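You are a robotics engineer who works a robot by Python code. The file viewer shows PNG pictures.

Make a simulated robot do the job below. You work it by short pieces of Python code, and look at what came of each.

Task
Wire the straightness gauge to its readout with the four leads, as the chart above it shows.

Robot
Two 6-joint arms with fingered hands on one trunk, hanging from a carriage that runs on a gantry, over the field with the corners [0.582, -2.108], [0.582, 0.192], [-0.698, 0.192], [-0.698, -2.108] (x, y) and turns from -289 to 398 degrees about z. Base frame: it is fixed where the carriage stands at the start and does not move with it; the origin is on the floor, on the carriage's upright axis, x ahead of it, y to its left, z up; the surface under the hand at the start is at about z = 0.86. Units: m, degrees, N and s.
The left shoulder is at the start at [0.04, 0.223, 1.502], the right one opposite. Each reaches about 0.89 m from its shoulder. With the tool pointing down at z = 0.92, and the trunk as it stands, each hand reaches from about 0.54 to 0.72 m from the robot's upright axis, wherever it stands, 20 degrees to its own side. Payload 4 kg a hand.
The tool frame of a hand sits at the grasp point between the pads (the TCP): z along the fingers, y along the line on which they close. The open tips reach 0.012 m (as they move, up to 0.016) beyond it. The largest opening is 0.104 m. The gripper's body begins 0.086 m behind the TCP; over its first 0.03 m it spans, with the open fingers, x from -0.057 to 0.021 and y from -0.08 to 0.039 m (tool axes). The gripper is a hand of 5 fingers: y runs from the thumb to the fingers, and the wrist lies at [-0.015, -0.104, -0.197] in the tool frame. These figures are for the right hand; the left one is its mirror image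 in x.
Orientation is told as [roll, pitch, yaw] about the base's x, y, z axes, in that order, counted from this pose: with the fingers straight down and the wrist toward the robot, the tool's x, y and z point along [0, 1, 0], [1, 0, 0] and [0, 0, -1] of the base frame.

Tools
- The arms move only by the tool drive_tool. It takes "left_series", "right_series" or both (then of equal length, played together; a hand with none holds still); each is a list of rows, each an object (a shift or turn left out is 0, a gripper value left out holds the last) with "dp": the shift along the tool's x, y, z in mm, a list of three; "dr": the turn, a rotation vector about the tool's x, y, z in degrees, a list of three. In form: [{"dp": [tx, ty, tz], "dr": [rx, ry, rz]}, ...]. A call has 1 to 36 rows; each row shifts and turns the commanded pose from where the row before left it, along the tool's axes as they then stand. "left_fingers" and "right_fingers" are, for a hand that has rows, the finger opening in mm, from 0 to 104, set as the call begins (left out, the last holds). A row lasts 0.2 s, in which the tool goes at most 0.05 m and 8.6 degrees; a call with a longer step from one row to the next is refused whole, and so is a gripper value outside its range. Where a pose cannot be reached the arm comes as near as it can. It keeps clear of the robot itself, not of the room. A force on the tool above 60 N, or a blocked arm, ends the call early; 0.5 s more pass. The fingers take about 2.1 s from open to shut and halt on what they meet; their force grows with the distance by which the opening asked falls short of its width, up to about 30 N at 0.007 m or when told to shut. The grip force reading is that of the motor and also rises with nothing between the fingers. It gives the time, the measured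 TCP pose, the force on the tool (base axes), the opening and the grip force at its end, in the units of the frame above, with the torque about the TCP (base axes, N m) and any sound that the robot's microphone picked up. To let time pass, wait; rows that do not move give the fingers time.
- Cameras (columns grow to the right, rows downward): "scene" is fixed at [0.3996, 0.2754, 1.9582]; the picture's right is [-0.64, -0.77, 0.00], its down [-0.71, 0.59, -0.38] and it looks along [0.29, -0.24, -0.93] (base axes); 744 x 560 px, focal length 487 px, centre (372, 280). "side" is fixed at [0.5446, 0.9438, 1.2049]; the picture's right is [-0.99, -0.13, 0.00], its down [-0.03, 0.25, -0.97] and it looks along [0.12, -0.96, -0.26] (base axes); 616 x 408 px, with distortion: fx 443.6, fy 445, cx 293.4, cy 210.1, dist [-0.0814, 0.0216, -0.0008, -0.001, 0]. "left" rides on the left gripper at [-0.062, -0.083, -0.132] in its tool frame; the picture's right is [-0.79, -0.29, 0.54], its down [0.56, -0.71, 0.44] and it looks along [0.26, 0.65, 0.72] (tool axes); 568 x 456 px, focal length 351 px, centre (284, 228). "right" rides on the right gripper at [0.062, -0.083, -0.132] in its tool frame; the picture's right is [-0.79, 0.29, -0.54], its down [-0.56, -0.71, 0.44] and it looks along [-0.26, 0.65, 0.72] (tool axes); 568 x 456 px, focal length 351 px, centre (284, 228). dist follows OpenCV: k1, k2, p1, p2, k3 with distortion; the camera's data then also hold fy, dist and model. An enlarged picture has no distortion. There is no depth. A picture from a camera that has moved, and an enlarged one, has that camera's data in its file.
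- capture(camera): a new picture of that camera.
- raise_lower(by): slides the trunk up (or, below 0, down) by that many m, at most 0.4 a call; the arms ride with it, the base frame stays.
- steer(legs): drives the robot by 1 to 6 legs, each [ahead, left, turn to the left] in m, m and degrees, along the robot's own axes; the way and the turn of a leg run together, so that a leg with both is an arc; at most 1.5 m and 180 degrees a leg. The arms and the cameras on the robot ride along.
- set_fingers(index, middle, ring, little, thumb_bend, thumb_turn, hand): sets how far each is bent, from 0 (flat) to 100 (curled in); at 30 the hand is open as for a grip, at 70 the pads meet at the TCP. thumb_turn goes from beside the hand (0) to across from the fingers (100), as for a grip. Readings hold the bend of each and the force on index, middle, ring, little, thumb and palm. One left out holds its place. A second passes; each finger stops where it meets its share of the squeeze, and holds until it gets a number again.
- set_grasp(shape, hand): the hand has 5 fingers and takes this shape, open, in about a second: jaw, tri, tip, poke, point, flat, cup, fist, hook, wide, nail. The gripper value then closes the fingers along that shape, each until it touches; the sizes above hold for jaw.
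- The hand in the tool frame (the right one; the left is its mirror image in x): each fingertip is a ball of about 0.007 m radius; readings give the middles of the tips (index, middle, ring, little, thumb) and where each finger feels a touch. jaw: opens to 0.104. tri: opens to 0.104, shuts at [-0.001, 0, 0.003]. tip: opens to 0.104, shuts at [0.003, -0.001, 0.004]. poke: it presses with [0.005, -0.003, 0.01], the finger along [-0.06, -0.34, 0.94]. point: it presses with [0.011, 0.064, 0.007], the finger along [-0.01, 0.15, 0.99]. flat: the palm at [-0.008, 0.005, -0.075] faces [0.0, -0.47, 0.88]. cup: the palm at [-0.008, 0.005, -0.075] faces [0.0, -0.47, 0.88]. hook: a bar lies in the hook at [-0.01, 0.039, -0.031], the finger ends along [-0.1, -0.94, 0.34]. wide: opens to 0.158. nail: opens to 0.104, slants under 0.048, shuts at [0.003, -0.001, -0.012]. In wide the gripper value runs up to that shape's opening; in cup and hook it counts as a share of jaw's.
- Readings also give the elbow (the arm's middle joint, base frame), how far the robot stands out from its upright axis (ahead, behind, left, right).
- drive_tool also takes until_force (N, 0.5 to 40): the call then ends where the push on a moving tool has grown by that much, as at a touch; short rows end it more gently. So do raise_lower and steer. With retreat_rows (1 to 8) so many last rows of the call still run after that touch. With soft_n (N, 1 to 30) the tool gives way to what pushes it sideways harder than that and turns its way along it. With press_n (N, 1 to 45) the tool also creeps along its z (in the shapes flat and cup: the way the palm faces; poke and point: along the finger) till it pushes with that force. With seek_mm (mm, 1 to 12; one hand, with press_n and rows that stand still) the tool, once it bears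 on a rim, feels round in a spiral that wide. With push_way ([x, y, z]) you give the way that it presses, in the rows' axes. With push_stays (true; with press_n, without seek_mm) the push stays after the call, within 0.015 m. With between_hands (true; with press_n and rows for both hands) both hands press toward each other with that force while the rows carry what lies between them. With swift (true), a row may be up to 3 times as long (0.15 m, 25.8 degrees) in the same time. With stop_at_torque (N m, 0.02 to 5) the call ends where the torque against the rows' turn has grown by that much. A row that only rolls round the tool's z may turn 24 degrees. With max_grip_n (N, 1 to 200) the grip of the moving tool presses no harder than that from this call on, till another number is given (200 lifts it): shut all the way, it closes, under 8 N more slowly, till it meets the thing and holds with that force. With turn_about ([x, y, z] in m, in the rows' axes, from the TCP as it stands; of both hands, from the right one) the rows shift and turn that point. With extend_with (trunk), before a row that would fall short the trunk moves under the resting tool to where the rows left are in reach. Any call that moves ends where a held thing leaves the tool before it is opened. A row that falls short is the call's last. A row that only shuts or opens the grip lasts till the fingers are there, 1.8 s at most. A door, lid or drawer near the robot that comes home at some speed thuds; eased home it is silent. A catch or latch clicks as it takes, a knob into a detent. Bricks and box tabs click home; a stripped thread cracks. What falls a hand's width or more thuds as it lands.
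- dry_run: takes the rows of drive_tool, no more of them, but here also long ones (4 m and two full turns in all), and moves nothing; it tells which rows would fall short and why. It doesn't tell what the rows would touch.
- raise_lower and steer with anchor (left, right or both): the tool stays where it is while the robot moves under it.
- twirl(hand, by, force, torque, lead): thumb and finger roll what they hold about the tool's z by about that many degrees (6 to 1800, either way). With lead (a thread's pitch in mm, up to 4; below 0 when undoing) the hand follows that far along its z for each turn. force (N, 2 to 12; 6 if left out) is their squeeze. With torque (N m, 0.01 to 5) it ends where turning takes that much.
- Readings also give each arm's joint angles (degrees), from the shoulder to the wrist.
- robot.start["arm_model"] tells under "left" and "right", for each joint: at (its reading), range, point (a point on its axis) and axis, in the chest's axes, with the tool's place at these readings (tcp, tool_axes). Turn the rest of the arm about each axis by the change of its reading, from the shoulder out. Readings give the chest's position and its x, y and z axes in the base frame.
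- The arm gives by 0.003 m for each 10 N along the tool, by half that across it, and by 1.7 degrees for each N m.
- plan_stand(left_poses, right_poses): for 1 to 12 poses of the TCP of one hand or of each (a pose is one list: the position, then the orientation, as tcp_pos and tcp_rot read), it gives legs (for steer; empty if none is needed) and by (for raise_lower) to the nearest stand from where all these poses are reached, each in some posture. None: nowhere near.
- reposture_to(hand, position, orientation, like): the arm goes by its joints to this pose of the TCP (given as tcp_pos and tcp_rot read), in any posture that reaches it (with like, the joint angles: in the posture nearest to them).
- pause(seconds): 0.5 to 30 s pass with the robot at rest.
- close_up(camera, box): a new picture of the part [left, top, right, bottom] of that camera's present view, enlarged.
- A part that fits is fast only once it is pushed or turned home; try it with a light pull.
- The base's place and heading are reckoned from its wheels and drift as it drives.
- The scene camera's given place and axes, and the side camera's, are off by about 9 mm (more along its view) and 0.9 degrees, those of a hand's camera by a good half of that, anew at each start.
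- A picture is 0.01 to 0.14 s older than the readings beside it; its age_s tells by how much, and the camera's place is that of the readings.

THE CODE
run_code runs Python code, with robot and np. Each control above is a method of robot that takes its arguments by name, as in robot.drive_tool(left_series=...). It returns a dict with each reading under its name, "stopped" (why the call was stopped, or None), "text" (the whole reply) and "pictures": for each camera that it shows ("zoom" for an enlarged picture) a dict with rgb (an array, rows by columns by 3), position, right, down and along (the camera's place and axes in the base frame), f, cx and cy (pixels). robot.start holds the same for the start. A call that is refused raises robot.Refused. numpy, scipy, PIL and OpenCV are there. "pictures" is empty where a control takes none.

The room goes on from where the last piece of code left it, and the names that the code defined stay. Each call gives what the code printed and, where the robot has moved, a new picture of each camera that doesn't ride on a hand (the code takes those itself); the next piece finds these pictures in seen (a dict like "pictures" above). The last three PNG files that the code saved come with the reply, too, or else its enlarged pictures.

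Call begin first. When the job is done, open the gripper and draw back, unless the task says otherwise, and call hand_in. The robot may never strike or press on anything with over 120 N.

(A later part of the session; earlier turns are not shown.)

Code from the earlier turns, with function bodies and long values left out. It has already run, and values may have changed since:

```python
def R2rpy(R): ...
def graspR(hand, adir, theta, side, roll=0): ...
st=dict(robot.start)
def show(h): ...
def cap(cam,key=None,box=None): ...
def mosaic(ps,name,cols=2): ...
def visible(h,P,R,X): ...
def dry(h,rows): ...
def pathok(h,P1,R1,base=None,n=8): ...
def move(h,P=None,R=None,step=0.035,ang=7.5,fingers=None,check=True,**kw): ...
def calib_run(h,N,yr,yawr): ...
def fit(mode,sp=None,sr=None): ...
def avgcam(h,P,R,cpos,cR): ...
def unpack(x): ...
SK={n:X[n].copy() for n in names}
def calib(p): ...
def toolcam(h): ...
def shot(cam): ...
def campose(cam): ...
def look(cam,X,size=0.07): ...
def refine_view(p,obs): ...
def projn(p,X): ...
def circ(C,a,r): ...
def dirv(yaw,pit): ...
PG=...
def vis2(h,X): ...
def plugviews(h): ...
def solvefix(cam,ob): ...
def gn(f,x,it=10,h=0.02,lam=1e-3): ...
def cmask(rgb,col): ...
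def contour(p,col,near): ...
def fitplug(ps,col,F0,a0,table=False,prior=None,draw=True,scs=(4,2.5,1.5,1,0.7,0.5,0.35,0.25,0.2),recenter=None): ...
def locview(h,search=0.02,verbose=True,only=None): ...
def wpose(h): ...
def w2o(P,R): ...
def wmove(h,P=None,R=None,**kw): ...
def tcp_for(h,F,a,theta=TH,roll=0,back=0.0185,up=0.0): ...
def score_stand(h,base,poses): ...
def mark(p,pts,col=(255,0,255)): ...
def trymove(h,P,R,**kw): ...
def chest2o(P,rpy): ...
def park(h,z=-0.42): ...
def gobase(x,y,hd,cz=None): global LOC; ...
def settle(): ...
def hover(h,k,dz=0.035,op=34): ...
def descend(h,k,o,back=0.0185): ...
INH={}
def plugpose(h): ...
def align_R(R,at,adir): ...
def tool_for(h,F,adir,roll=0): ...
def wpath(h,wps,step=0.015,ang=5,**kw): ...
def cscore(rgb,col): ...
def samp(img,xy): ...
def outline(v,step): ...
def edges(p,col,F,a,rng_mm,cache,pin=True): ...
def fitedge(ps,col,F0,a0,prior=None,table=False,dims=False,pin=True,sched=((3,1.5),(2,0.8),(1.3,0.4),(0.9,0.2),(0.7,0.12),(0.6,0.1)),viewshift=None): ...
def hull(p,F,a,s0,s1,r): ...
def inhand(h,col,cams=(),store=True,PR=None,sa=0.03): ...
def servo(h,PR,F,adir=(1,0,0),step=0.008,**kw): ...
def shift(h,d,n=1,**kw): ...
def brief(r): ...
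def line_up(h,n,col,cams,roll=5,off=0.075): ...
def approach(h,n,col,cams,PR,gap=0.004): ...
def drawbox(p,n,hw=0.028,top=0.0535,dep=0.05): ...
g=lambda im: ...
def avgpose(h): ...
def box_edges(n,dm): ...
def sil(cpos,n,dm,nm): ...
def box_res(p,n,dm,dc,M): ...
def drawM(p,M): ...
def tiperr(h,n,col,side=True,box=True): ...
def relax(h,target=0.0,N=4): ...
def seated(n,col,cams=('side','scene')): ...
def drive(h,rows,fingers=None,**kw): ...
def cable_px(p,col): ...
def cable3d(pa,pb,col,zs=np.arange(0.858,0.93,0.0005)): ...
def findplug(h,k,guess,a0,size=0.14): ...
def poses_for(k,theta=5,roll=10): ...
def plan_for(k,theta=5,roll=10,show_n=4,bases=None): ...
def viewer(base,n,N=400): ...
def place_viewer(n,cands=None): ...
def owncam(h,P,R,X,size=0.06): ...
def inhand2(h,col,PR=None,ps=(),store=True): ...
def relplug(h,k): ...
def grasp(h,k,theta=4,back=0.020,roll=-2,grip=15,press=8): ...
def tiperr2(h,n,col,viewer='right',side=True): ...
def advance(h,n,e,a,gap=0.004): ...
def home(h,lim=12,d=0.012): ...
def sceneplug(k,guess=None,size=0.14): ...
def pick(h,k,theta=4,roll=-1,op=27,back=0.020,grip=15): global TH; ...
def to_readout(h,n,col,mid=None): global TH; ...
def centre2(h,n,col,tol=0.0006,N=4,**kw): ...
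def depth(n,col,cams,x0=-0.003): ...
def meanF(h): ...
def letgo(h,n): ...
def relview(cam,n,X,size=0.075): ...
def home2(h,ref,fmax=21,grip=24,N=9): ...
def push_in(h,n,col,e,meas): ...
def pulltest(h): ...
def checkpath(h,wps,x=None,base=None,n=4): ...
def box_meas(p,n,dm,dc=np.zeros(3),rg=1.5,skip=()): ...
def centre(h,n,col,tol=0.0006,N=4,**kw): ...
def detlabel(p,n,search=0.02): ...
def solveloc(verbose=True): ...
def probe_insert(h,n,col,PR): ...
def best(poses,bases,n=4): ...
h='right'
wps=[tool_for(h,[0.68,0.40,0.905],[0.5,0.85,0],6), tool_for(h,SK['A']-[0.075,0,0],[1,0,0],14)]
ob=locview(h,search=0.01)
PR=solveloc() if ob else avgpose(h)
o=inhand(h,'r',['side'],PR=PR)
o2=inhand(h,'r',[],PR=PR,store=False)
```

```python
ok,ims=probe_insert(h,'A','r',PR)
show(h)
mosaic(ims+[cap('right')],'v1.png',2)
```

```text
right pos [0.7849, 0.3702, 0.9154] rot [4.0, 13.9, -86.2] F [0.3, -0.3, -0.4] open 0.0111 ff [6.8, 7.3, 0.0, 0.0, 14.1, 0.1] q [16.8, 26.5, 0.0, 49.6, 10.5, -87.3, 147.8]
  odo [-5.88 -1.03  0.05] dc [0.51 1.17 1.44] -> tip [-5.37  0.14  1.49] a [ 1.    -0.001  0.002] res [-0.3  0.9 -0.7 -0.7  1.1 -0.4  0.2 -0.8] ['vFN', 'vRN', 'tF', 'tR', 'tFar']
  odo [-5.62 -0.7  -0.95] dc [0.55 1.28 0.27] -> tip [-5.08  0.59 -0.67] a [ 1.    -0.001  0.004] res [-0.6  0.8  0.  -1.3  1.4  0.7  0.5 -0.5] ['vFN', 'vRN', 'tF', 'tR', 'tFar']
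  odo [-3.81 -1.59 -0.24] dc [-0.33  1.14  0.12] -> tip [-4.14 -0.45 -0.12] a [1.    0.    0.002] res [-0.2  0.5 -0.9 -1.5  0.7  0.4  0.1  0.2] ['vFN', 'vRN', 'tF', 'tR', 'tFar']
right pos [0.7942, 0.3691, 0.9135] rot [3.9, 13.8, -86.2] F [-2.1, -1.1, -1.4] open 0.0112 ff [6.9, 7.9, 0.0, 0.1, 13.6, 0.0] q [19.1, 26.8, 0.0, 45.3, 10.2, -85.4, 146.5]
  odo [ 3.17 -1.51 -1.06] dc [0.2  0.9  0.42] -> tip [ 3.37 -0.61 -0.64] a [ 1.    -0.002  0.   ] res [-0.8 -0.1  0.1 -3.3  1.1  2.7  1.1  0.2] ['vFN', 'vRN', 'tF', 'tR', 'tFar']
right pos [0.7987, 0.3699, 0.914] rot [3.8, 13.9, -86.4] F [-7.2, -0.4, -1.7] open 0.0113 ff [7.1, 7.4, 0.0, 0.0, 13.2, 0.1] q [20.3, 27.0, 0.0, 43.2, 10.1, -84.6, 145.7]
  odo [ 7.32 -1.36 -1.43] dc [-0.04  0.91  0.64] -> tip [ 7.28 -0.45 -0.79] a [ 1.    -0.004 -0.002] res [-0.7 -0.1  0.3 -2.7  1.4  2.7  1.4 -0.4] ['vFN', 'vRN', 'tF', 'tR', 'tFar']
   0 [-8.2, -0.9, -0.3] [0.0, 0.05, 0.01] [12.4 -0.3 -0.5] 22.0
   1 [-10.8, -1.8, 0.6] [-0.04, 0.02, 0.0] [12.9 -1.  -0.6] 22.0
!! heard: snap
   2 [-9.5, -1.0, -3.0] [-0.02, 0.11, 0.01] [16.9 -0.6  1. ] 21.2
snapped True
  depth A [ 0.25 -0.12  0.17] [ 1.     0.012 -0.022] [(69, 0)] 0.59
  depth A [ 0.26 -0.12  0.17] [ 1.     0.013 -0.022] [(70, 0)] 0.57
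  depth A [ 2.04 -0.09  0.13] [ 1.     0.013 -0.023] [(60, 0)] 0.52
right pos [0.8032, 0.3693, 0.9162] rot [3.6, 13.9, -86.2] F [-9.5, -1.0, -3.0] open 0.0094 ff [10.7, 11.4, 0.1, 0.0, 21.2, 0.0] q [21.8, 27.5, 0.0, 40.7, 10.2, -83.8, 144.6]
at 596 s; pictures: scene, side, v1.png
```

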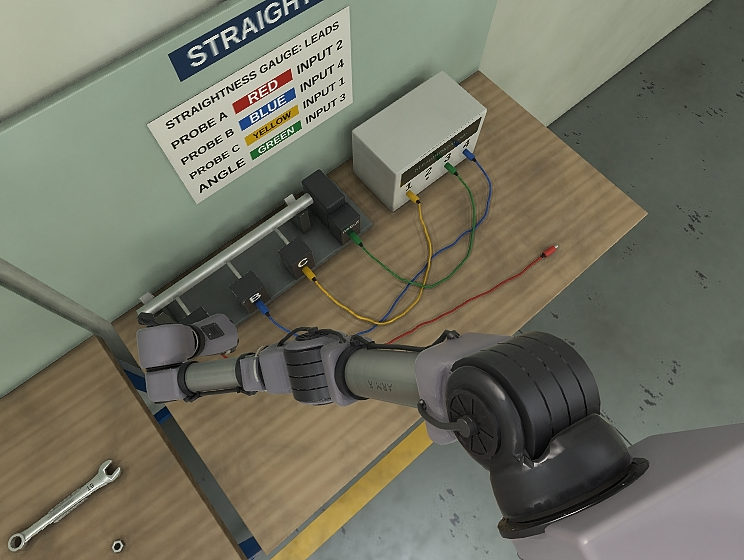

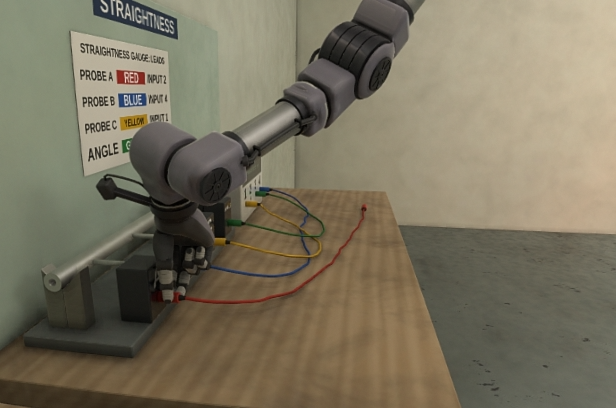

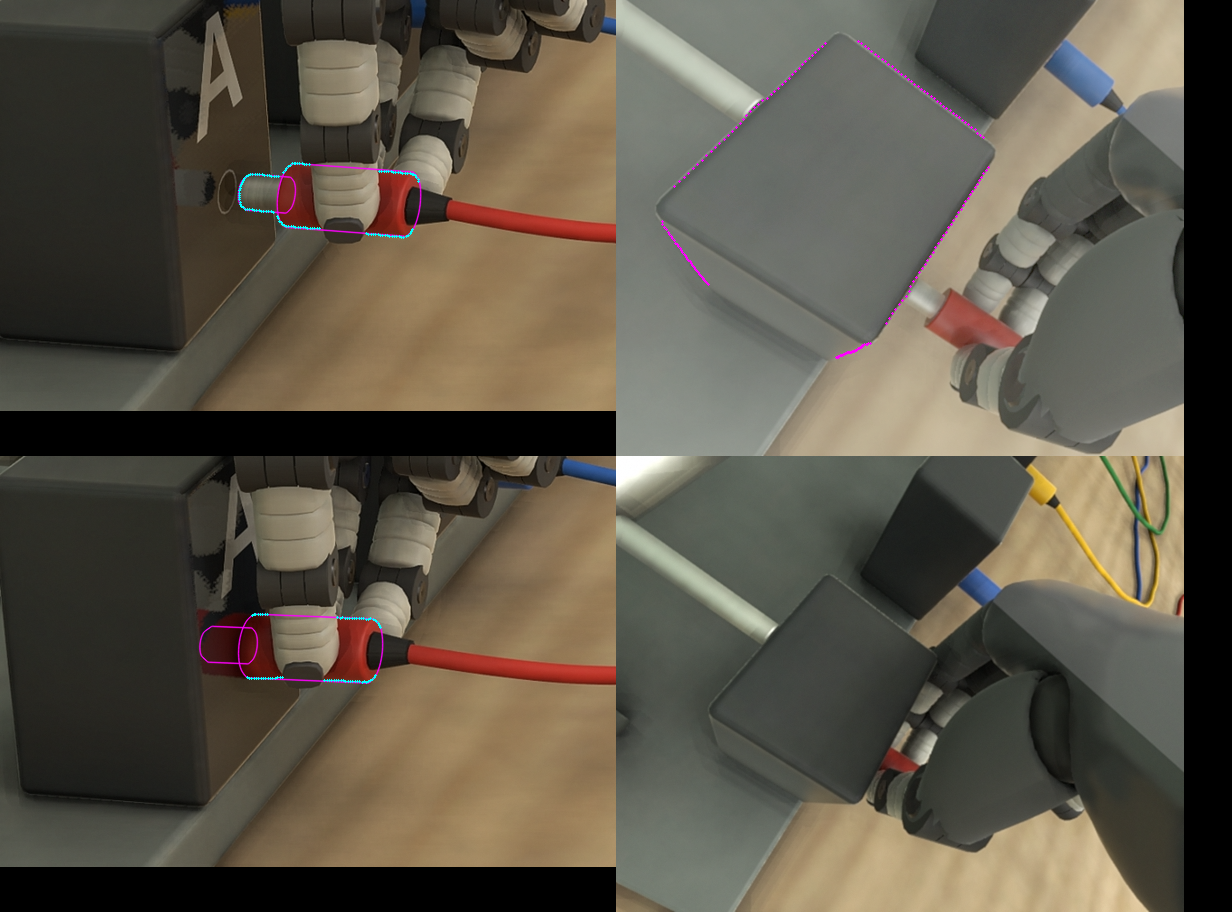

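```python
pulltest(h); letgo(h,'A'); show(h)
o=depth('A','r',('side',),x0=-0.001)
wps=[([0.72,0.36,0.995],graspR(h,[0.8,0.6,0],2,1,10)),([0.62,0.36,1.02],graspR(h,[0.3,0.9,0],2,1,5))]
print(checkpath(h,[wpose(h)]+wps))
mosaic(o['ims']+[cap('right')],'v1.png',2)
```

```text
pull [ 3.0998  0.6008 -1.59  ] [0.8031, 0.3695, 0.9163]
right pos [0.8031, 0.3706, 0.9146] rot [4.1, 13.9, -86.3] F [0.1, 0.5, -0.4] open 0.0289 ff [0.0, 0.0, 0.0, 0.0, 0.0, 0.0] q [20.8, 27.2, 0.0, 42.3, 9.9, -84.0, 145.4]
right pos [0.7567, 0.37, 0.9951] rot [4.4, 13.8, -86.1] F [-0.3, 0.3, -0.4] open 0.0288 ff [0.0, 0.1, 0.1, 0.1, 0.1, 0.1] q [6.5, 30.9, 0.0, 78.4, 17.4, -105.9, 155.1]
  depth A [ 0.13  0.01 -0.16] [1.    0.002 0.004] [(116, 0)] 0.82
  depth A [ 0.13  0.01 -0.16] [1.    0.002 0.004] [(116, 0)] 0.82
  depth A [ 0.14  0.01 -0.16] [1.    0.002 0.004] [(116, 0)] 0.84
   [0.756 0.369 0.995] [   6.   31.   79.   17. -106.  155.] 8.9
   [0.72  0.36  0.995] [  -2.   27.   90.    5. -103.  126.] 12.4
   [0.62 0.36 1.02] [-14.  13. 109. -20. -96.  95.] 18.8
8.853366315962717
at 610 s; pictures: scene, side, v1.png
```

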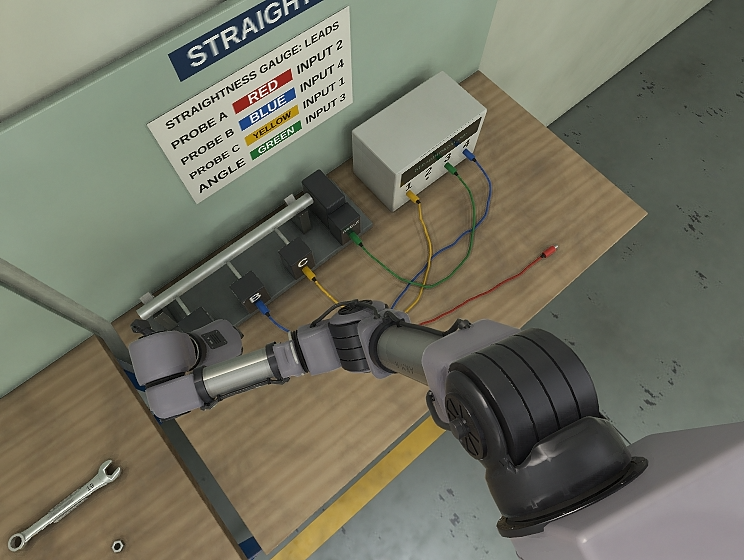

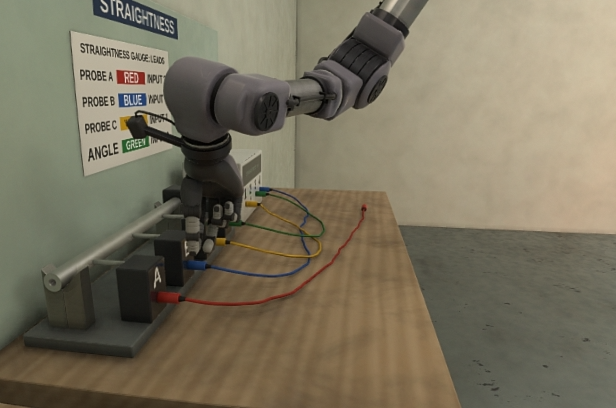

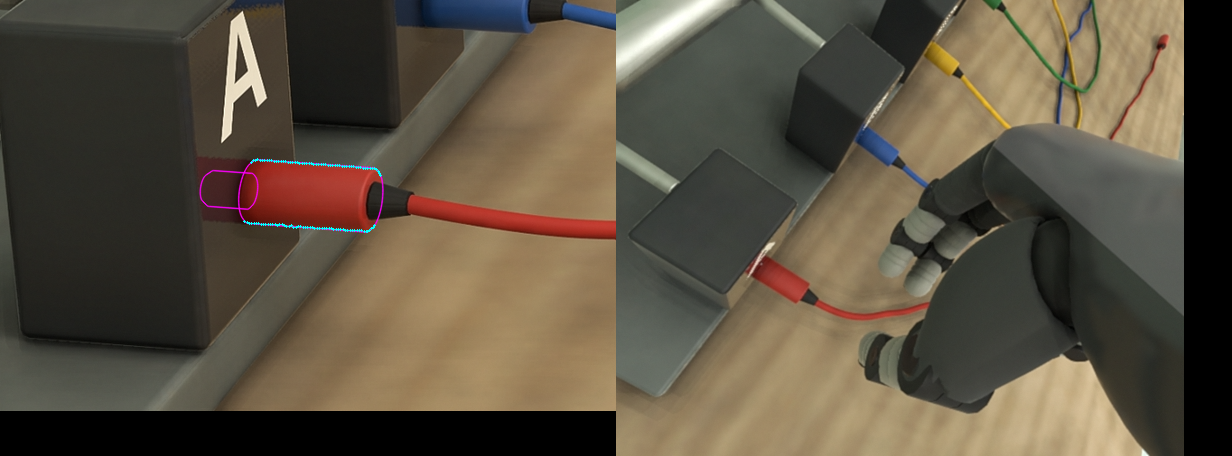

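```python
wpath(h,wps); park('right'); show('right')
```

```text
right pos [0.5261, 0.5594, 1.108] rot [-0.3, -9.9, 74.8] F [-0.7, 0.4, 0.8] open 0.0288 ff [0.0, 0.0, 0.1, 0.0, 0.0, 0.0] q [-3.6, 2.3, 0.0, 117.8, 1.5, -67.2, 0.8]
at 616 s; pictures: scene, side
```

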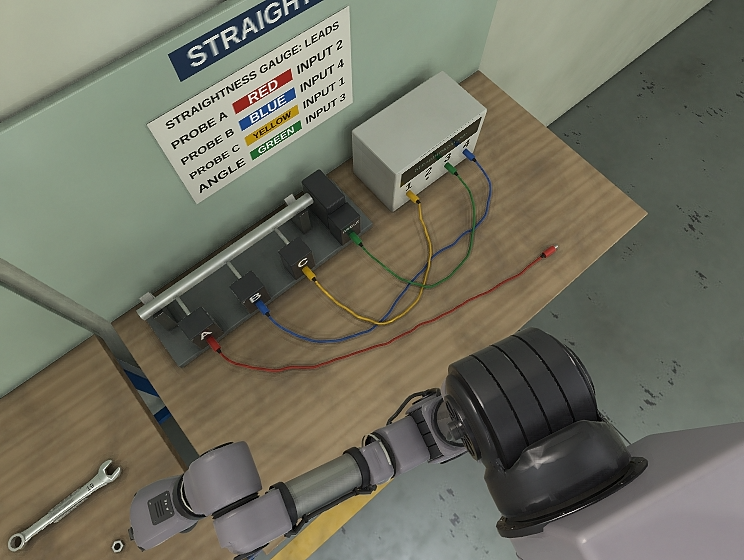

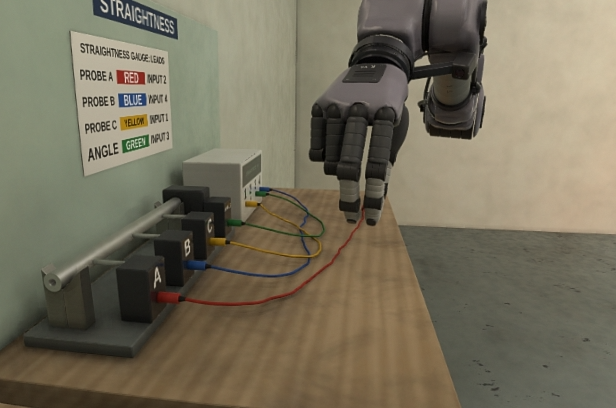

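```python
o=sceneplug('rR',([0.49,-0.385,0.868],[0,-1,0]))
PG['rR']=(o['F'],o['a'])
res=plan_for('rR',4,10,show_n=12)
mosaic(o['ims'],'v1.png',1)
```

```text
scene rR [ 0.4906 -0.3966  0.868 ] [-0.0755 -0.9971 -0.    ] 0.64 [(123, 37)]
rR 10 (19.2, (0.25, -0.7, 1.46, 0), [[-42.0, 17.0, 113.0, 16.0, -32.0, 2.0], [28.0, 8.0, 53.0, -20.0, -77.0, 92.0]])
rR 10 (18.7, (0.15, -0.62, 1.46, -20), [[-42.0, 13.0, 110.0, -9.0, -31.0, 35.0], [27.0, 20.0, 50.0, -9.0, -80.0, 104.0]])
rR 10 (18.4, (0.1, -0.47, 1.5, -45), [[-40.0, 4.0, 98.0, -41.0, -32.0, 76.0], [12.0, 32.0, 54.0, 7.0, -82.0, 124.0]])
rR 10 (18.2, (0.2, -0.62, 1.46, -10), [[-40.0, 5.0, 113.0, 1.0, -34.0, 11.0], [27.0, 10.0, 54.0, -19.0, -81.0, 100.0]])
rR 10 (18.1, (0.2, -0.62, 1.5, -10), [[-37.0, 4.0, 105.0, 1.0, -28.0, 10.0], [29.0, 9.0, 42.0, -20.0, -72.0, 103.0]])
rR 10 (18.0, (0.25, -0.7, 1.5, 0), [[-38.0, 15.0, 105.0, 20.0, -28.0, -4.0], [30.0, 8.0, 41.0, -22.0, -68.0, 96.0]])
rR 10 (16.9, (0.1, -0.55, 1.46, -30), [[-39.0, 9.0, 108.0, -18.0, -35.0, 47.0], [28.0, 24.0, 45.0, -6.0, -80.0, 110.0]])
rR 10 (16.6, (0.1, -0.47, 1.54, -45), [[-37.0, 5.0, 86.0, -50.0, -27.0, 86.0], [19.0, 28.0, 38.0, 2.0, -71.0, 123.0]])
rR 10 (16.4, (0.05, -0.47, 1.46, -45), [[-38.0, 11.0, 106.0, -28.0, -41.0, 68.0], [23.0, 34.0, 43.0, 5.0, -81.0, 118.0]])
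rR 10 (14.8, (0.2, -0.7, 1.46, -10), [[-44.0, 23.0, 110.0, 5.0, -26.0, 25.0], [28.0, 18.0, 49.0, -12.0, -76.0, 96.0]])
rR 10 (14.7, (0.15, -0.62, 1.5, -20), [[-39.0, 11.0, 101.0, -10.0, -25.0, 34.0], [31.0, 19.0, 36.0, -12.0, -70.0, 106.0]])
rR 10 (14.3, (0.15, -0.55, 1.5, -30), [[-42.0, 4.0, 100.0, -31.0, -24.0, 55.0], [17.0, 23.0, 55.0, -4.0, -80.0, 114.0]])
at 616 s; pictures: v1.png
```

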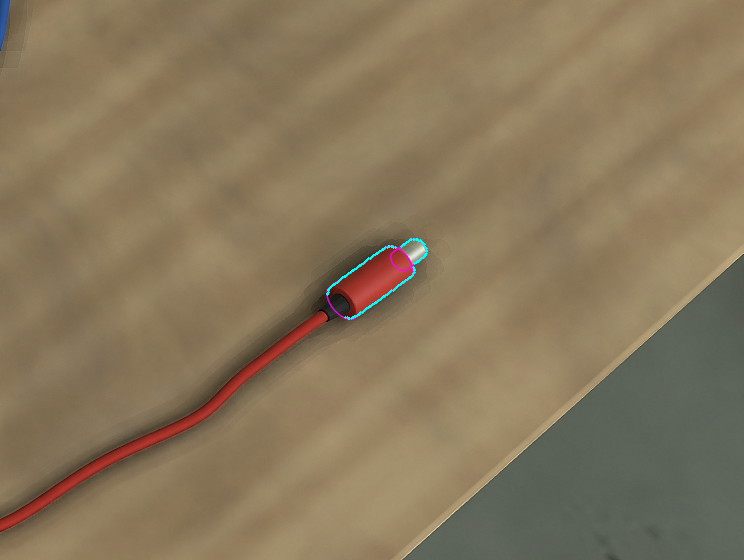

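```python
for b in [(0.17,-0.62,1.48,-15),(0.17,-0.62,1.5,-15),(0.16,-0.6,1.48,-20)]:
    print(b,score_stand('left',b,poses_for('rR',4,10))[0])
gobase(0.07,-0.45,75)
gobase(0.07,-0.60,-17)
gobase(0.165,-0.615,-17,1.48)
show('left'); show('right')
```

```text
(0.17, -0.62, 1.48, -15) 19.800737101919847
(0.17, -0.62, 1.5, -15) 16.781532244772254
(0.16, -0.6, 1.48, -20) 18.412497682786
clock: 619.8
base [0.0673, -0.4564, 74.5] [0.0653, -0.4557, 1.53]
clock: 624.9
base [0.0686, -0.5959, -17.1] [0.0684, -0.5968, 1.5295]
clock: 626.3
base [0.1634, -0.6151, -17.1] [0.1626, -0.6153, 1.4824]
left pos [0.7022, -0.4897, 1.0605] rot [0.1, -9.9, -17.0] F [-0.6, -0.7, 0.7] open 0.028 ff [0.1, 0.0, 0.0, 0.0, 0.0, 0.0] q [-3.9, 1.8, 0.0, 118.0, 1.1, -67.2, 1.0]
right pos [0.5404, -1.0237, 1.0596] rot [-0.2, -10.1, -17.0] F [1.1, 0.7, -0.3] open 0.0288 ff [0.0, 0.0, 0.0, 0.0, 0.1, 0.1] q [-3.7, 2.4, 0.0, 117.6, 1.5, -66.8, 1.0]
at 628 s; pictures: scene, side
```

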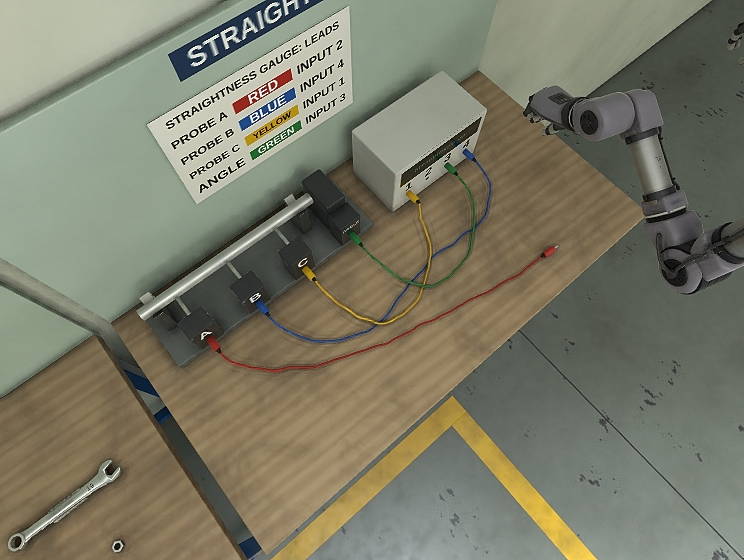

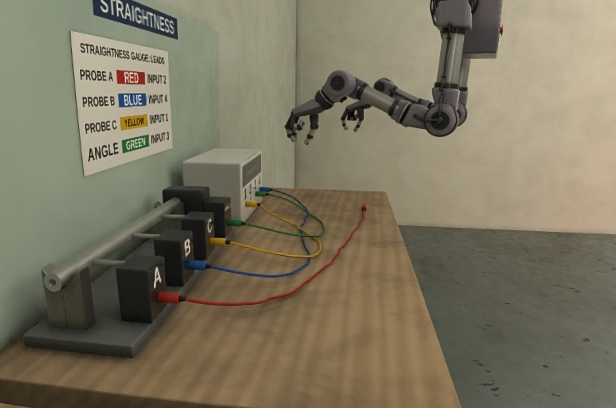

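```python
h='left'
settle()
ob=locview('left',search=0.02)
ob2=locview('right',search=0.02)
mosaic([cap('left'),cap('right')],'v1.png',2)
print(campose('left')[0],campose('right')[0])
```

```text
loc left {}
loc right {}
[ 0.5802 -0.5211  1.1791] [ 0.4615 -0.9382  1.1758]
at 628 s; pictures: scene, side, v1.png
```

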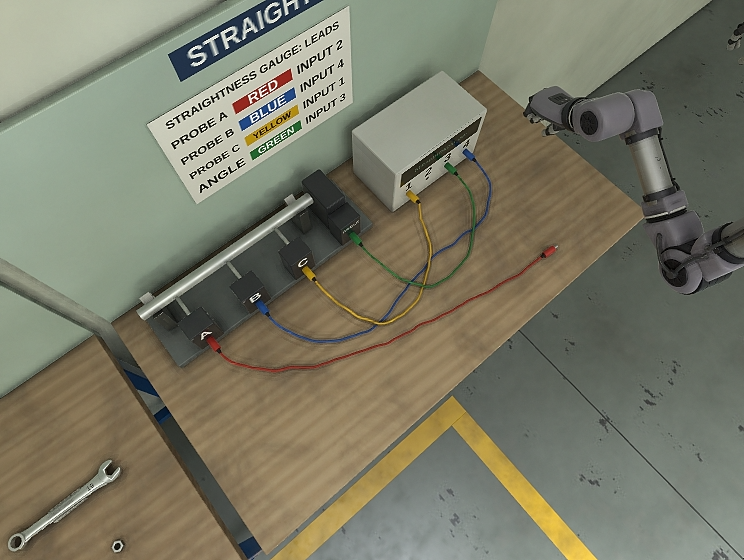

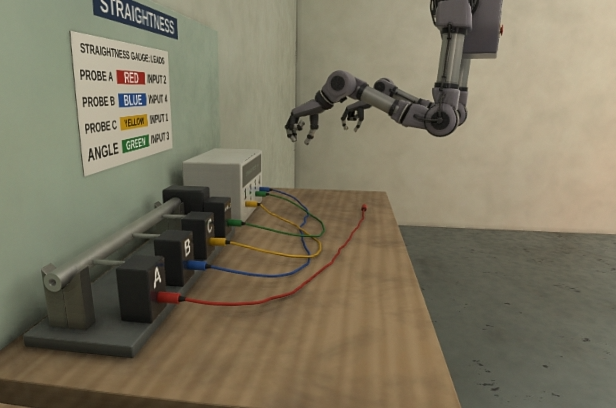

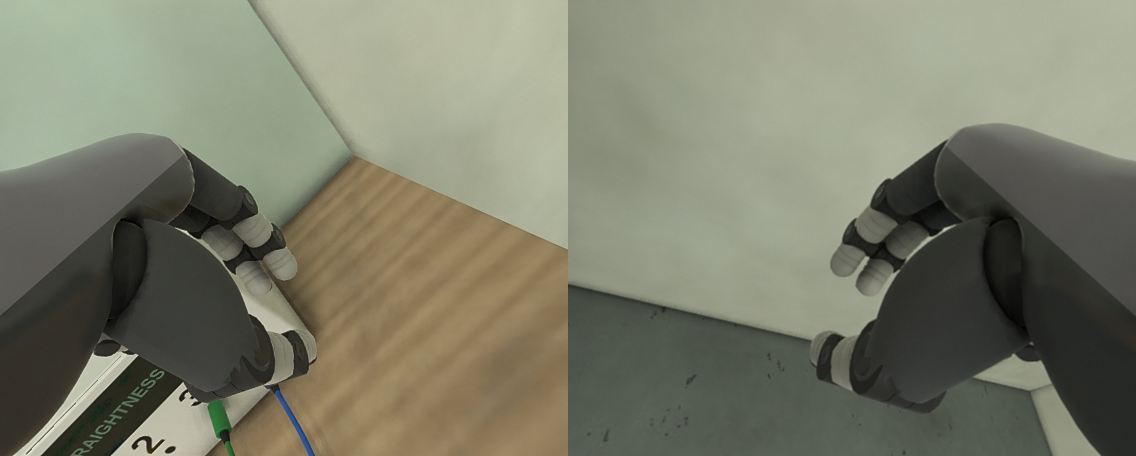

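```python
P,R=tcp_for(h,*PG['rR'],4,1,0.02)
print(P,R2rpy(R))
print(checkpath(h,[wpose(h),(P+[0.0,0,0.10],R),(P,R)]))
wmove(h,P+[0,0,0.10],R); settle(); show(h)
place_viewer('2')
ob=locview('right',search=0.02); ob2=locview('left',search=0.02)
mosaic([cap('left'),cap('right')],'v1.png',2)
```

```text
[ 0.4921 -0.3764  0.8715] [-3.9997 -1.     -4.3302]
   [ 0.702 -0.491  1.06 ] [ -4.   2. 118.   1. -67.   1.] 24.9
   [ 0.492 -0.376  0.971] [-46.  16. 127.  -4. -45.  31.] 16.8
   [ 0.492 -0.376  0.871] [-39.   9. 106.  -5. -30.  26.] 20.4
11.930726404725597
left pos [0.493, -0.3771, 0.9707] rot [-4.1, -1.0, -4.4] F [-0.6, -0.2, 0.9] open 0.028 ff [0.0, 0.1, 0.1, 0.0, 0.0, 0.0] q [-45.5, 14.5, 0.0, 127.3, -4.0, -44.9, 29.6]
viewer cam [ 0.358  -0.8252  1.0229] tcp [ 0.5127 -0.7937  0.9749] [ -2.6579 -40.263   36.0392]
right pos [0.513, -0.7942, 0.9765] rot [-2.7, -40.5, 35.9] F [-0.7, 0.9, 0.3] open 0.0288 ff [0.0, 0.1, 0.0, 0.0, 0.0, 0.1] q [-19.0, -0.5, 0.0, 109.4, 73.3, -52.1, -81.8]
loc right {'Gl': [1.1, 0.9], '1l': [0.6, 0.8], '2l': [0.4, 0.8], '2': [0.7, 0.9], '3l': [0.1, 0.8], '4l': [-0.1, 0.8]}
loc left {'3l': [-0.6, 0.4], '4l': [-0.5, 0.3]}
at 633 s; pictures: scene, side, v1.png
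```

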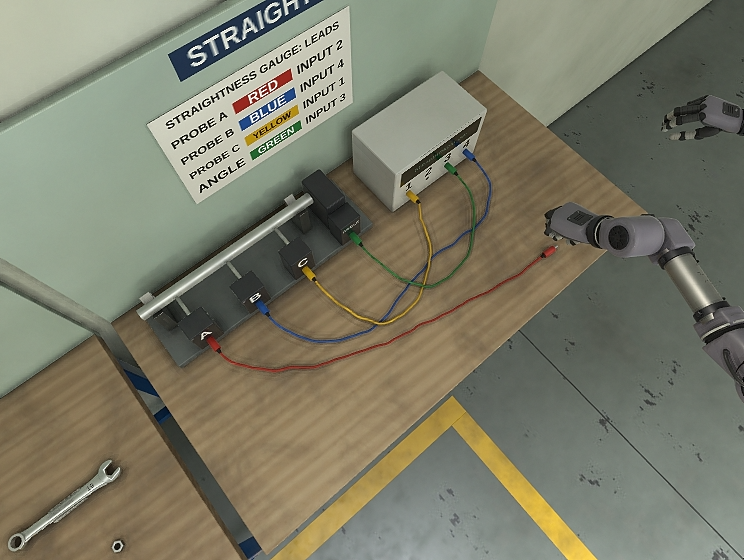

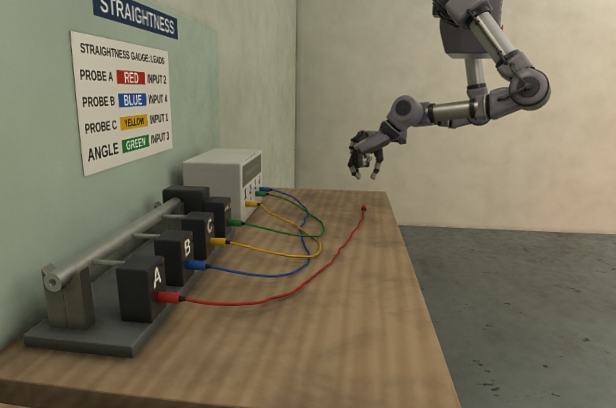

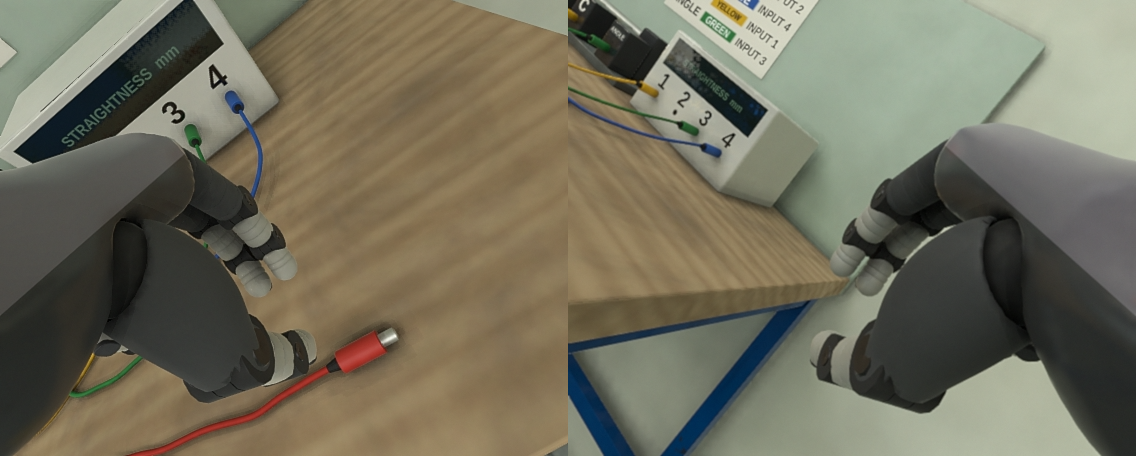

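```python
PR=solveloc()
F,a=PG['rR']
ims=findplug(h,'rR',F-a*0.016,a)
mosaic(ims,'v1.png',2)
```

```text
base err mm [-0.2202  1.1405] deg -0.06366689793059449 res 0.7 last view [-0.16  0.08 -0.17]
found rR [ 0.4904 -0.3987  0.868 ] [-0.077 -0.997 -0.   ] 0.94 [(123, 49)]
at 633 s; pictures: v1.png
```

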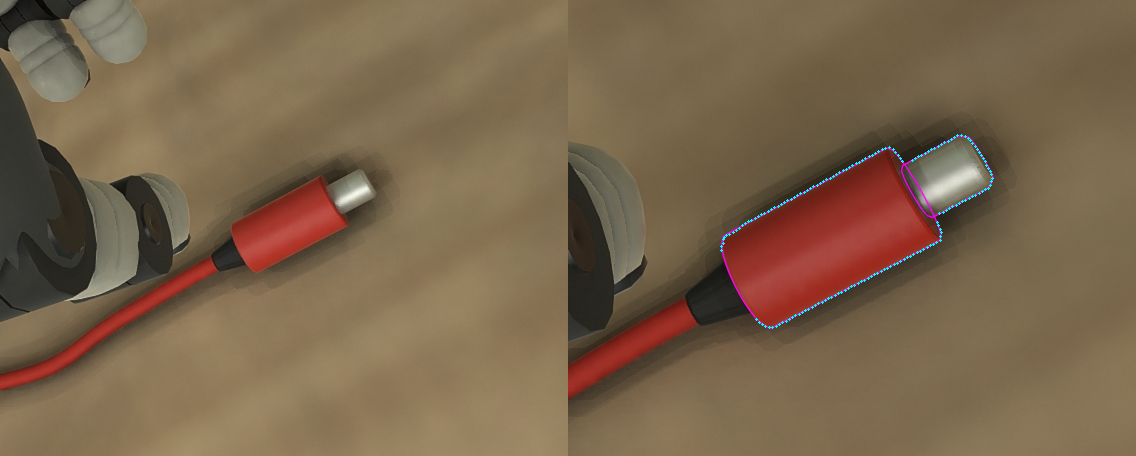

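```python
o=pick('left','rR')
print(INH['left'])
mosaic(o['ims']+[cap('left'),look('side',wpose(h)[0],0.12)],'v1.png',3)
```

```text
rel err [ -1.8  -0.9 -25.1] 0.3 0.86
  rel err [-1.5 -0.2  1.6] 0.2 0.81
  rel err [ 0.5 -1.  -1.8] 0.2 0.81
STOPPED: stopped in row 6 (left hand): the force on the tool changed by as much as was asked; the commanded pose now lies on the row's line, as far along as the tool got
left pos [0.4926, -0.3782, 0.8721] rot [-4.2, -0.8, -4.3] F [-1.1, -0.2, 1.3] open 0.0274 ff [0.1, 0.1, 0.1, 0.1, 0.7, 0.1] q [-38.8, 8.9, 0.0, 106.9, -4.8, -30.9, 25.5]
left pos [0.4926, -0.3786, 0.8734] rot [-4.2, -0.8, -4.3] F [-0.2, 0.1, 0.8] open 0.0108 ff [2.8, 1.1, 0.0, 0.0, 3.9, 0.1] q [-38.9, 8.8, 0.0, 107.1, -4.9, -31.0, 25.4]
[[-0.0068, 0.0119, 0.004], [0.0103, 0.0128, 0.0044], [0.0256, -0.007, -0.0601], [0.0423, -0.0092, -0.0646], [0.0001, -0.015, 0.0031]]
left pos [0.4917, -0.3792, 0.8721] rot [-4.0, -0.9, -4.4] F [-1.6, 0.9, 8.4] open 0.0109 ff [2.8, 2.3, 0.0, 0.0, 9.4, 0.1] q [-38.7, 8.7, 0.0, 106.9, -4.8, -30.9, 25.2]
left pos [0.4915, -0.3793, 0.872] rot [-4.2, -0.8, -4.3] F [-2.0, -0.6, 4.4] open 0.0101 ff [8.2, 5.8, 0.1, 0.0, 16.4, 0.1] q [-38.7, 8.8, 0.0, 106.9, -4.8, -31.0, 25.3]
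[[-0.0059, 0.0113, 0.0037], [0.0104, 0.0117, 0.0027], [0.027, -0.0058, -0.065], [0.0429, -0.0081, -0.0702], [0.0004, -0.014, 0.0032]]
inhand [-20.   -1.5   6.2] [-0.997 -0.011  0.077] 0.87 [(89, 36)] axis beyond tips [1.5, 1.2, 1.5] middle from front 30.4
left pos [0.4913, -0.3784, 0.8778] rot [-4.2, -0.8, -4.3] F [-0.2, -0.5, 0.1] open 0.0107 ff [8.1, 5.7, 0.1, 0.0, 14.0, 0.0] q [-39.3, 9.0, 0.0, 108.1, -4.8, -31.6, 25.6]
inhand [-19.9  -1.7   6.7] [-0.997 -0.019  0.081] 0.86 [(88, 35)] axis beyond tips [1.9, 1.5, 1.9] middle from front 30.3
(array([-0.0199, -0.0017,  0.0067]), array([-0.9966, -0.0192,  0.0807]))
at 645 s; pictures: scene, side, v1.png
```

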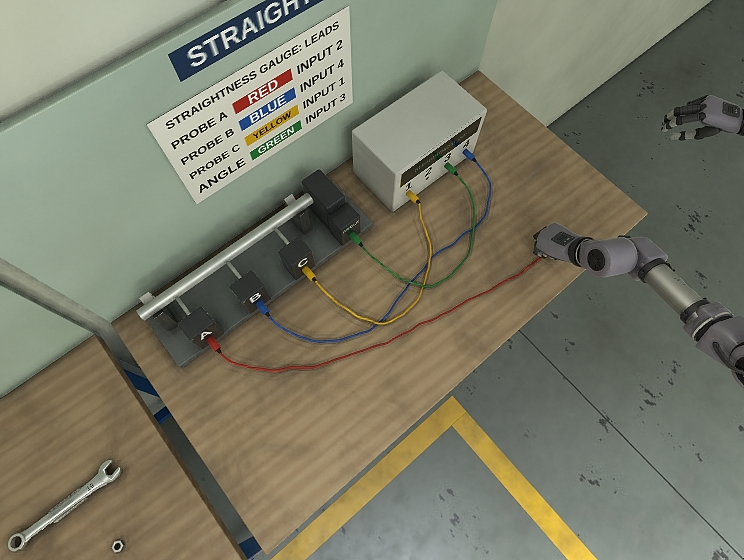

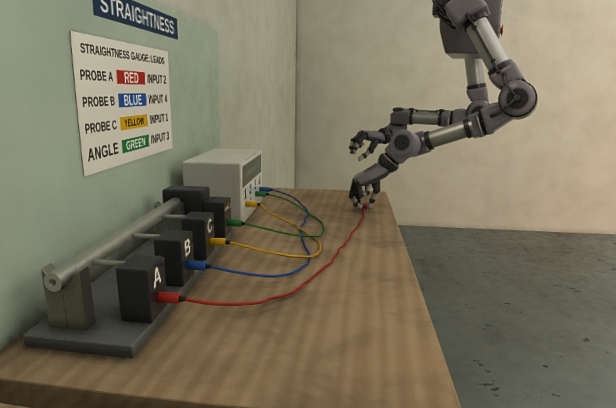

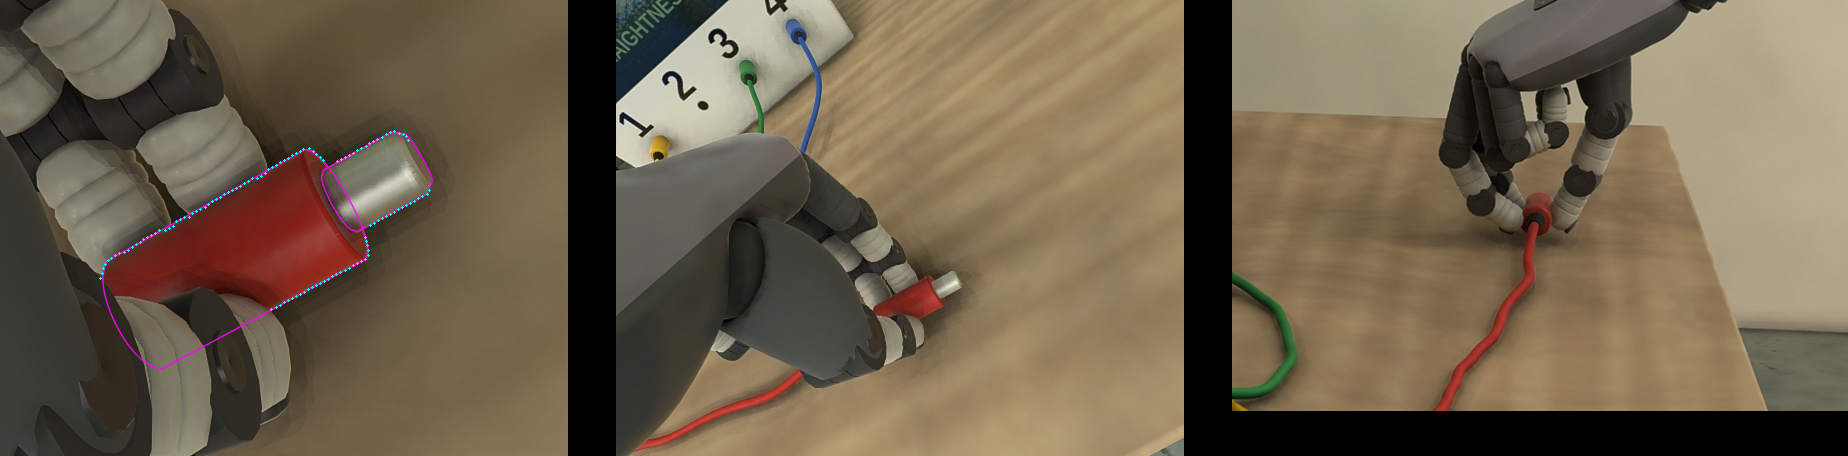

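```python
TH=3
F,a=plugpose(h); T=SK['2']-[0.075,0,0]
wps=[tool_for(h,[F[0],F[1],0.915],a*[1,1,0],2),
     tool_for(h,[0.60,-0.37,0.94],[0.6,-0.8,0],5),
     tool_for(h,[0.70,-0.305,0.94],[0.93,-0.35,0],8),
     tool_for(h,T+[0,0,0.012],[1,0,0],10)]
print(checkpath(h,[wpose(h)]+wps+[tool_for(h,SK['2']+[0.003,0,0],[1,0,0],10)]))
wpath(h,wps,step=0.012); settle(); show(h)
mosaic([cap('left'),look('right',T,0.25),look('side',T,0.25)],'v1.png',3)
```

```text
[ 0.491 -0.379  0.878] [-39.   9. 108.  -5. -32.  25.] 21.7
   [ 0.491 -0.379  0.92 ] [-41.  12. 118.  -1. -42.  26.] 24.9
   [ 0.589 -0.353  0.945] [-21.  10. 111. -17. -70.  65.] 32.7
   [ 0.682 -0.296  0.945] [ -2.  17.  92. -12. -85.  91.] 29.5
   [ 0.726 -0.271  0.927] [ 11.  18.  73. -10. -88. 107.] 27.2
   [ 0.804 -0.271  0.915] [ 29.  16.  43. -14. -75. 105.] 28.5
19.185584766685682
left pos [0.7258, -0.2694, 0.9259] rot [-4.8, 10.1, 90.9] F [0.6, 0.6, -0.2] open 0.0108 ff [8.6, 5.7, 0.0, 0.0, 14.2, 0.0] q [10.1, 18.0, 0.0, 74.1, -9.4, -87.6, 106.9]
at 652 s; pictures: scene, side, v1.png
```

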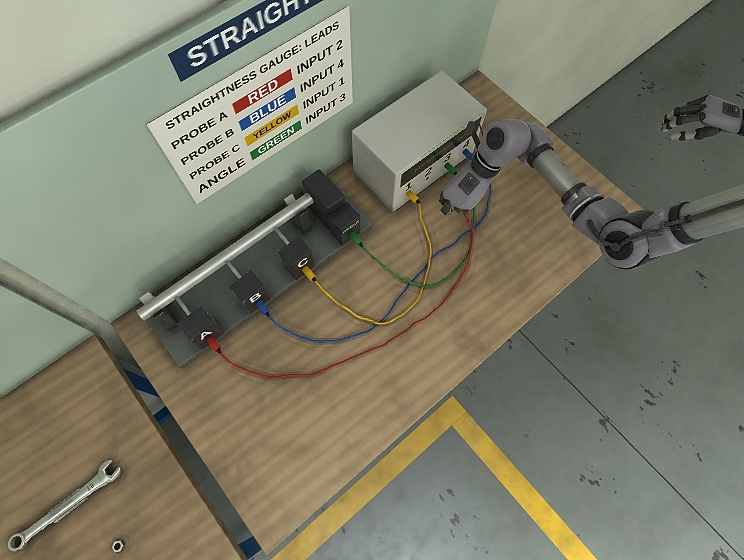

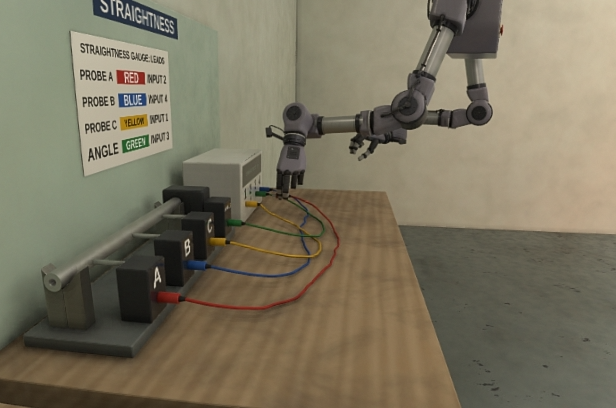

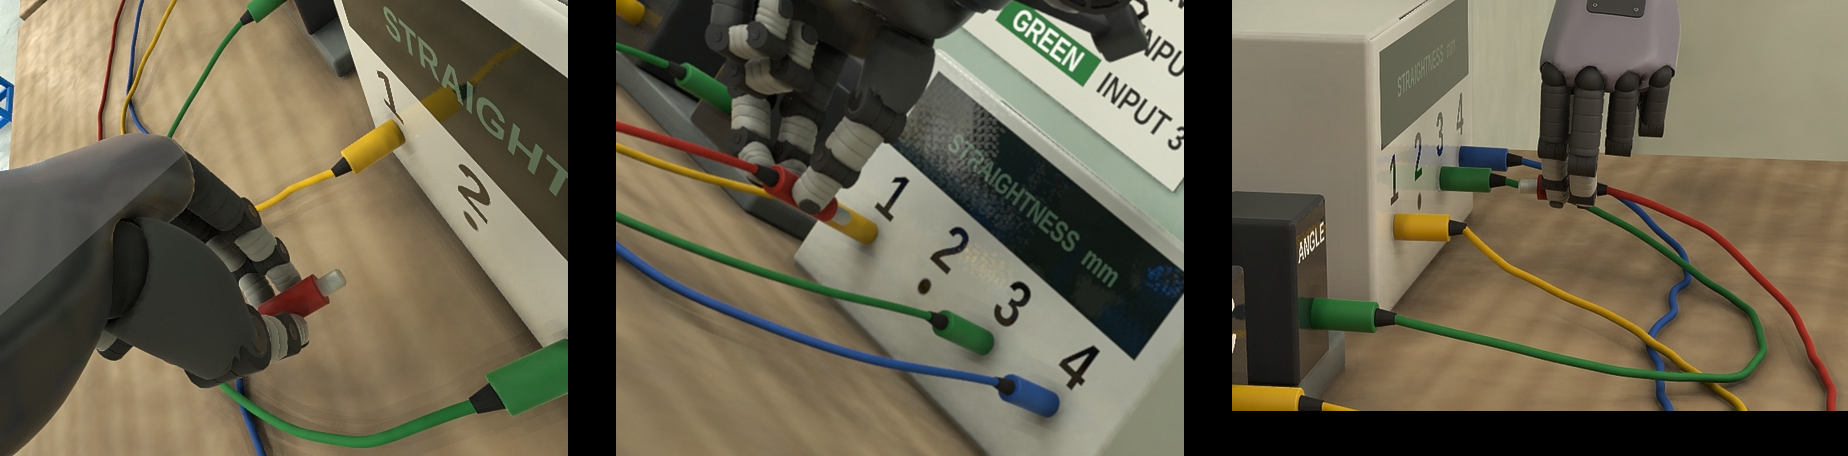

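```python
wpath(h,[tool_for(h,T+[0.01,0,0],[1,0,0],10)],step=0.008); settle(); show(h)
assert st[h+'_finger forces'][4]>8
ob=locview(h,search=0.01); PR=solveloc() if ob else avgpose(h)
oi=inhand2(h,'r',PR); print('own tip',(oi['F']+oi['a']*0.012-SK['2'])*1000,oi['a'])
e,o=tiperr2(h,'2','r')
mosaic(oi['ims']+o['ims'],'v1.png',3)
```

```text
left pos [0.7384, -0.2721, 0.9153] rot [-4.0, 10.1, 91.6] F [-0.4, 0.0, 0.3] open 0.0101 ff [7.7, 5.8, 0.0, 0.0, 13.7, 0.0] q [13.3, 17.2, 0.0, 67.9, -10.3, -85.3, 106.9]
loc left {}
inhand [-19.8  -1.4   6.9] [-0.997 -0.015  0.078] 0.92 [(89, 29)] axis beyond tips [2.1, 1.8, 1.9] middle from front 30.2
own tip [-52.5898  -1.1322   0.3737] [ 0.9999  0.0099 -0.0055]
    right fix ['2'] [-0.33  0.25 -0.22]
  odo [-52.59  -1.13   0.37] -> tip [-52.46  -0.14   0.95] a [1.    0.012 0.006] [ 1.     0.01  -0.005] [(91, 35), (17, 30)] 0.71
at 653 s; pictures: scene, side, v1.png
```

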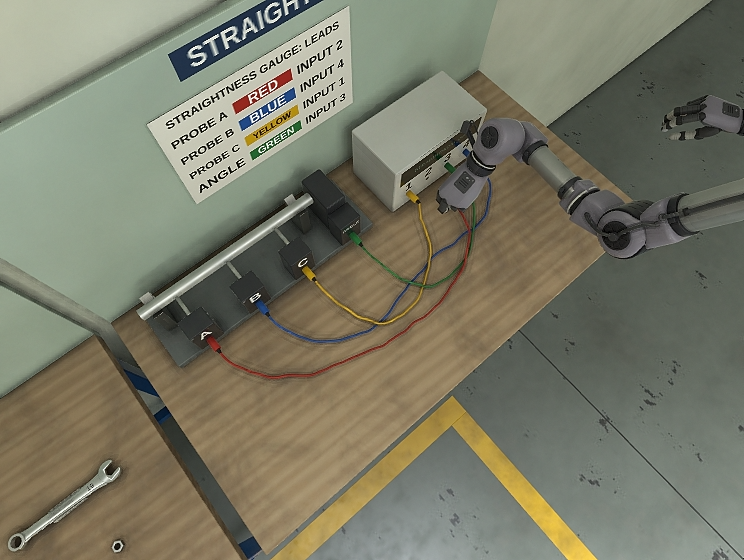

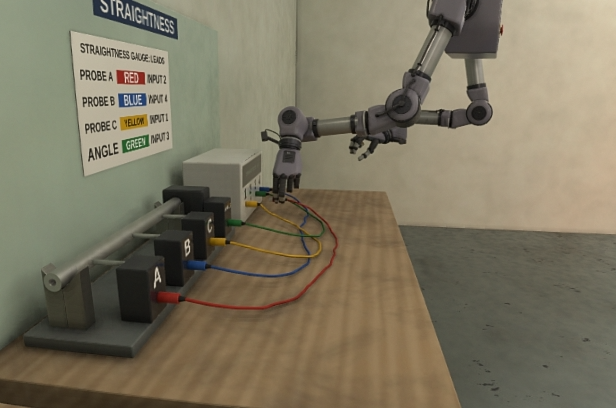

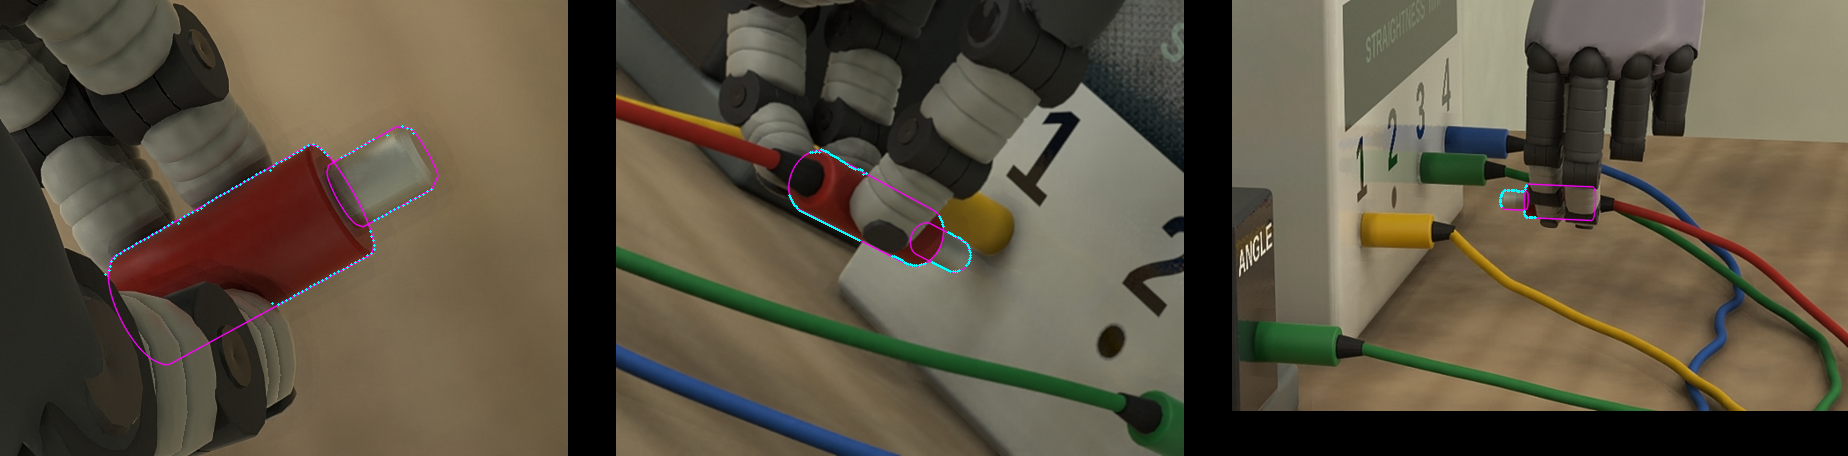

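```python
advance(h,'2',e,(o['a']+oi['a'])/2,gap=0.005)
e,o=centre2(h,'2','r')
mosaic(o['ims']+[cap('left')],'v1.png',3)
```

```text
left pos [0.7855, -0.2702, 0.9151] rot [-4.0, 10.1, 90.9] F [-0.7, -0.8, -0.6] open 0.0098 ff [8.3, 5.4, 0.1, 0.0, 13.8, 0.1] q [24.0, 16.6, 0.0, 52.2, -12.1, -79.2, 105.1]
    right fix ['3', '4'] [-0.26  0.21 -0.32]
  odo [-4.7  -0.69 -0.02] -> tip [-3.85  0.57  0.49] a [ 1.     0.    -0.005] [ 1.    -0.002 -0.005] [(81, 36), (11, 40)] 0.71
    right fix ['3', '4'] [-0.34  0.29 -0.34]
  odo [-2.91 -0.98 -0.84] -> tip [-3.09 -0.14 -0.61] a [ 1.     0.    -0.005] [ 1.    -0.001 -0.005] [(75, 35), (2, 39)] 0.75
    right fix ['3', '4'] [-0.31  0.25 -0.36]
  odo [-4.24 -0.79  0.07] -> tip [-3.12 -0.14  0.36] a [ 1.     0.001 -0.005] [ 1.    -0.001 -0.005] [(74, 35), (12, 34)] 0.68
at 656 s; pictures: scene, side, v1.png
```

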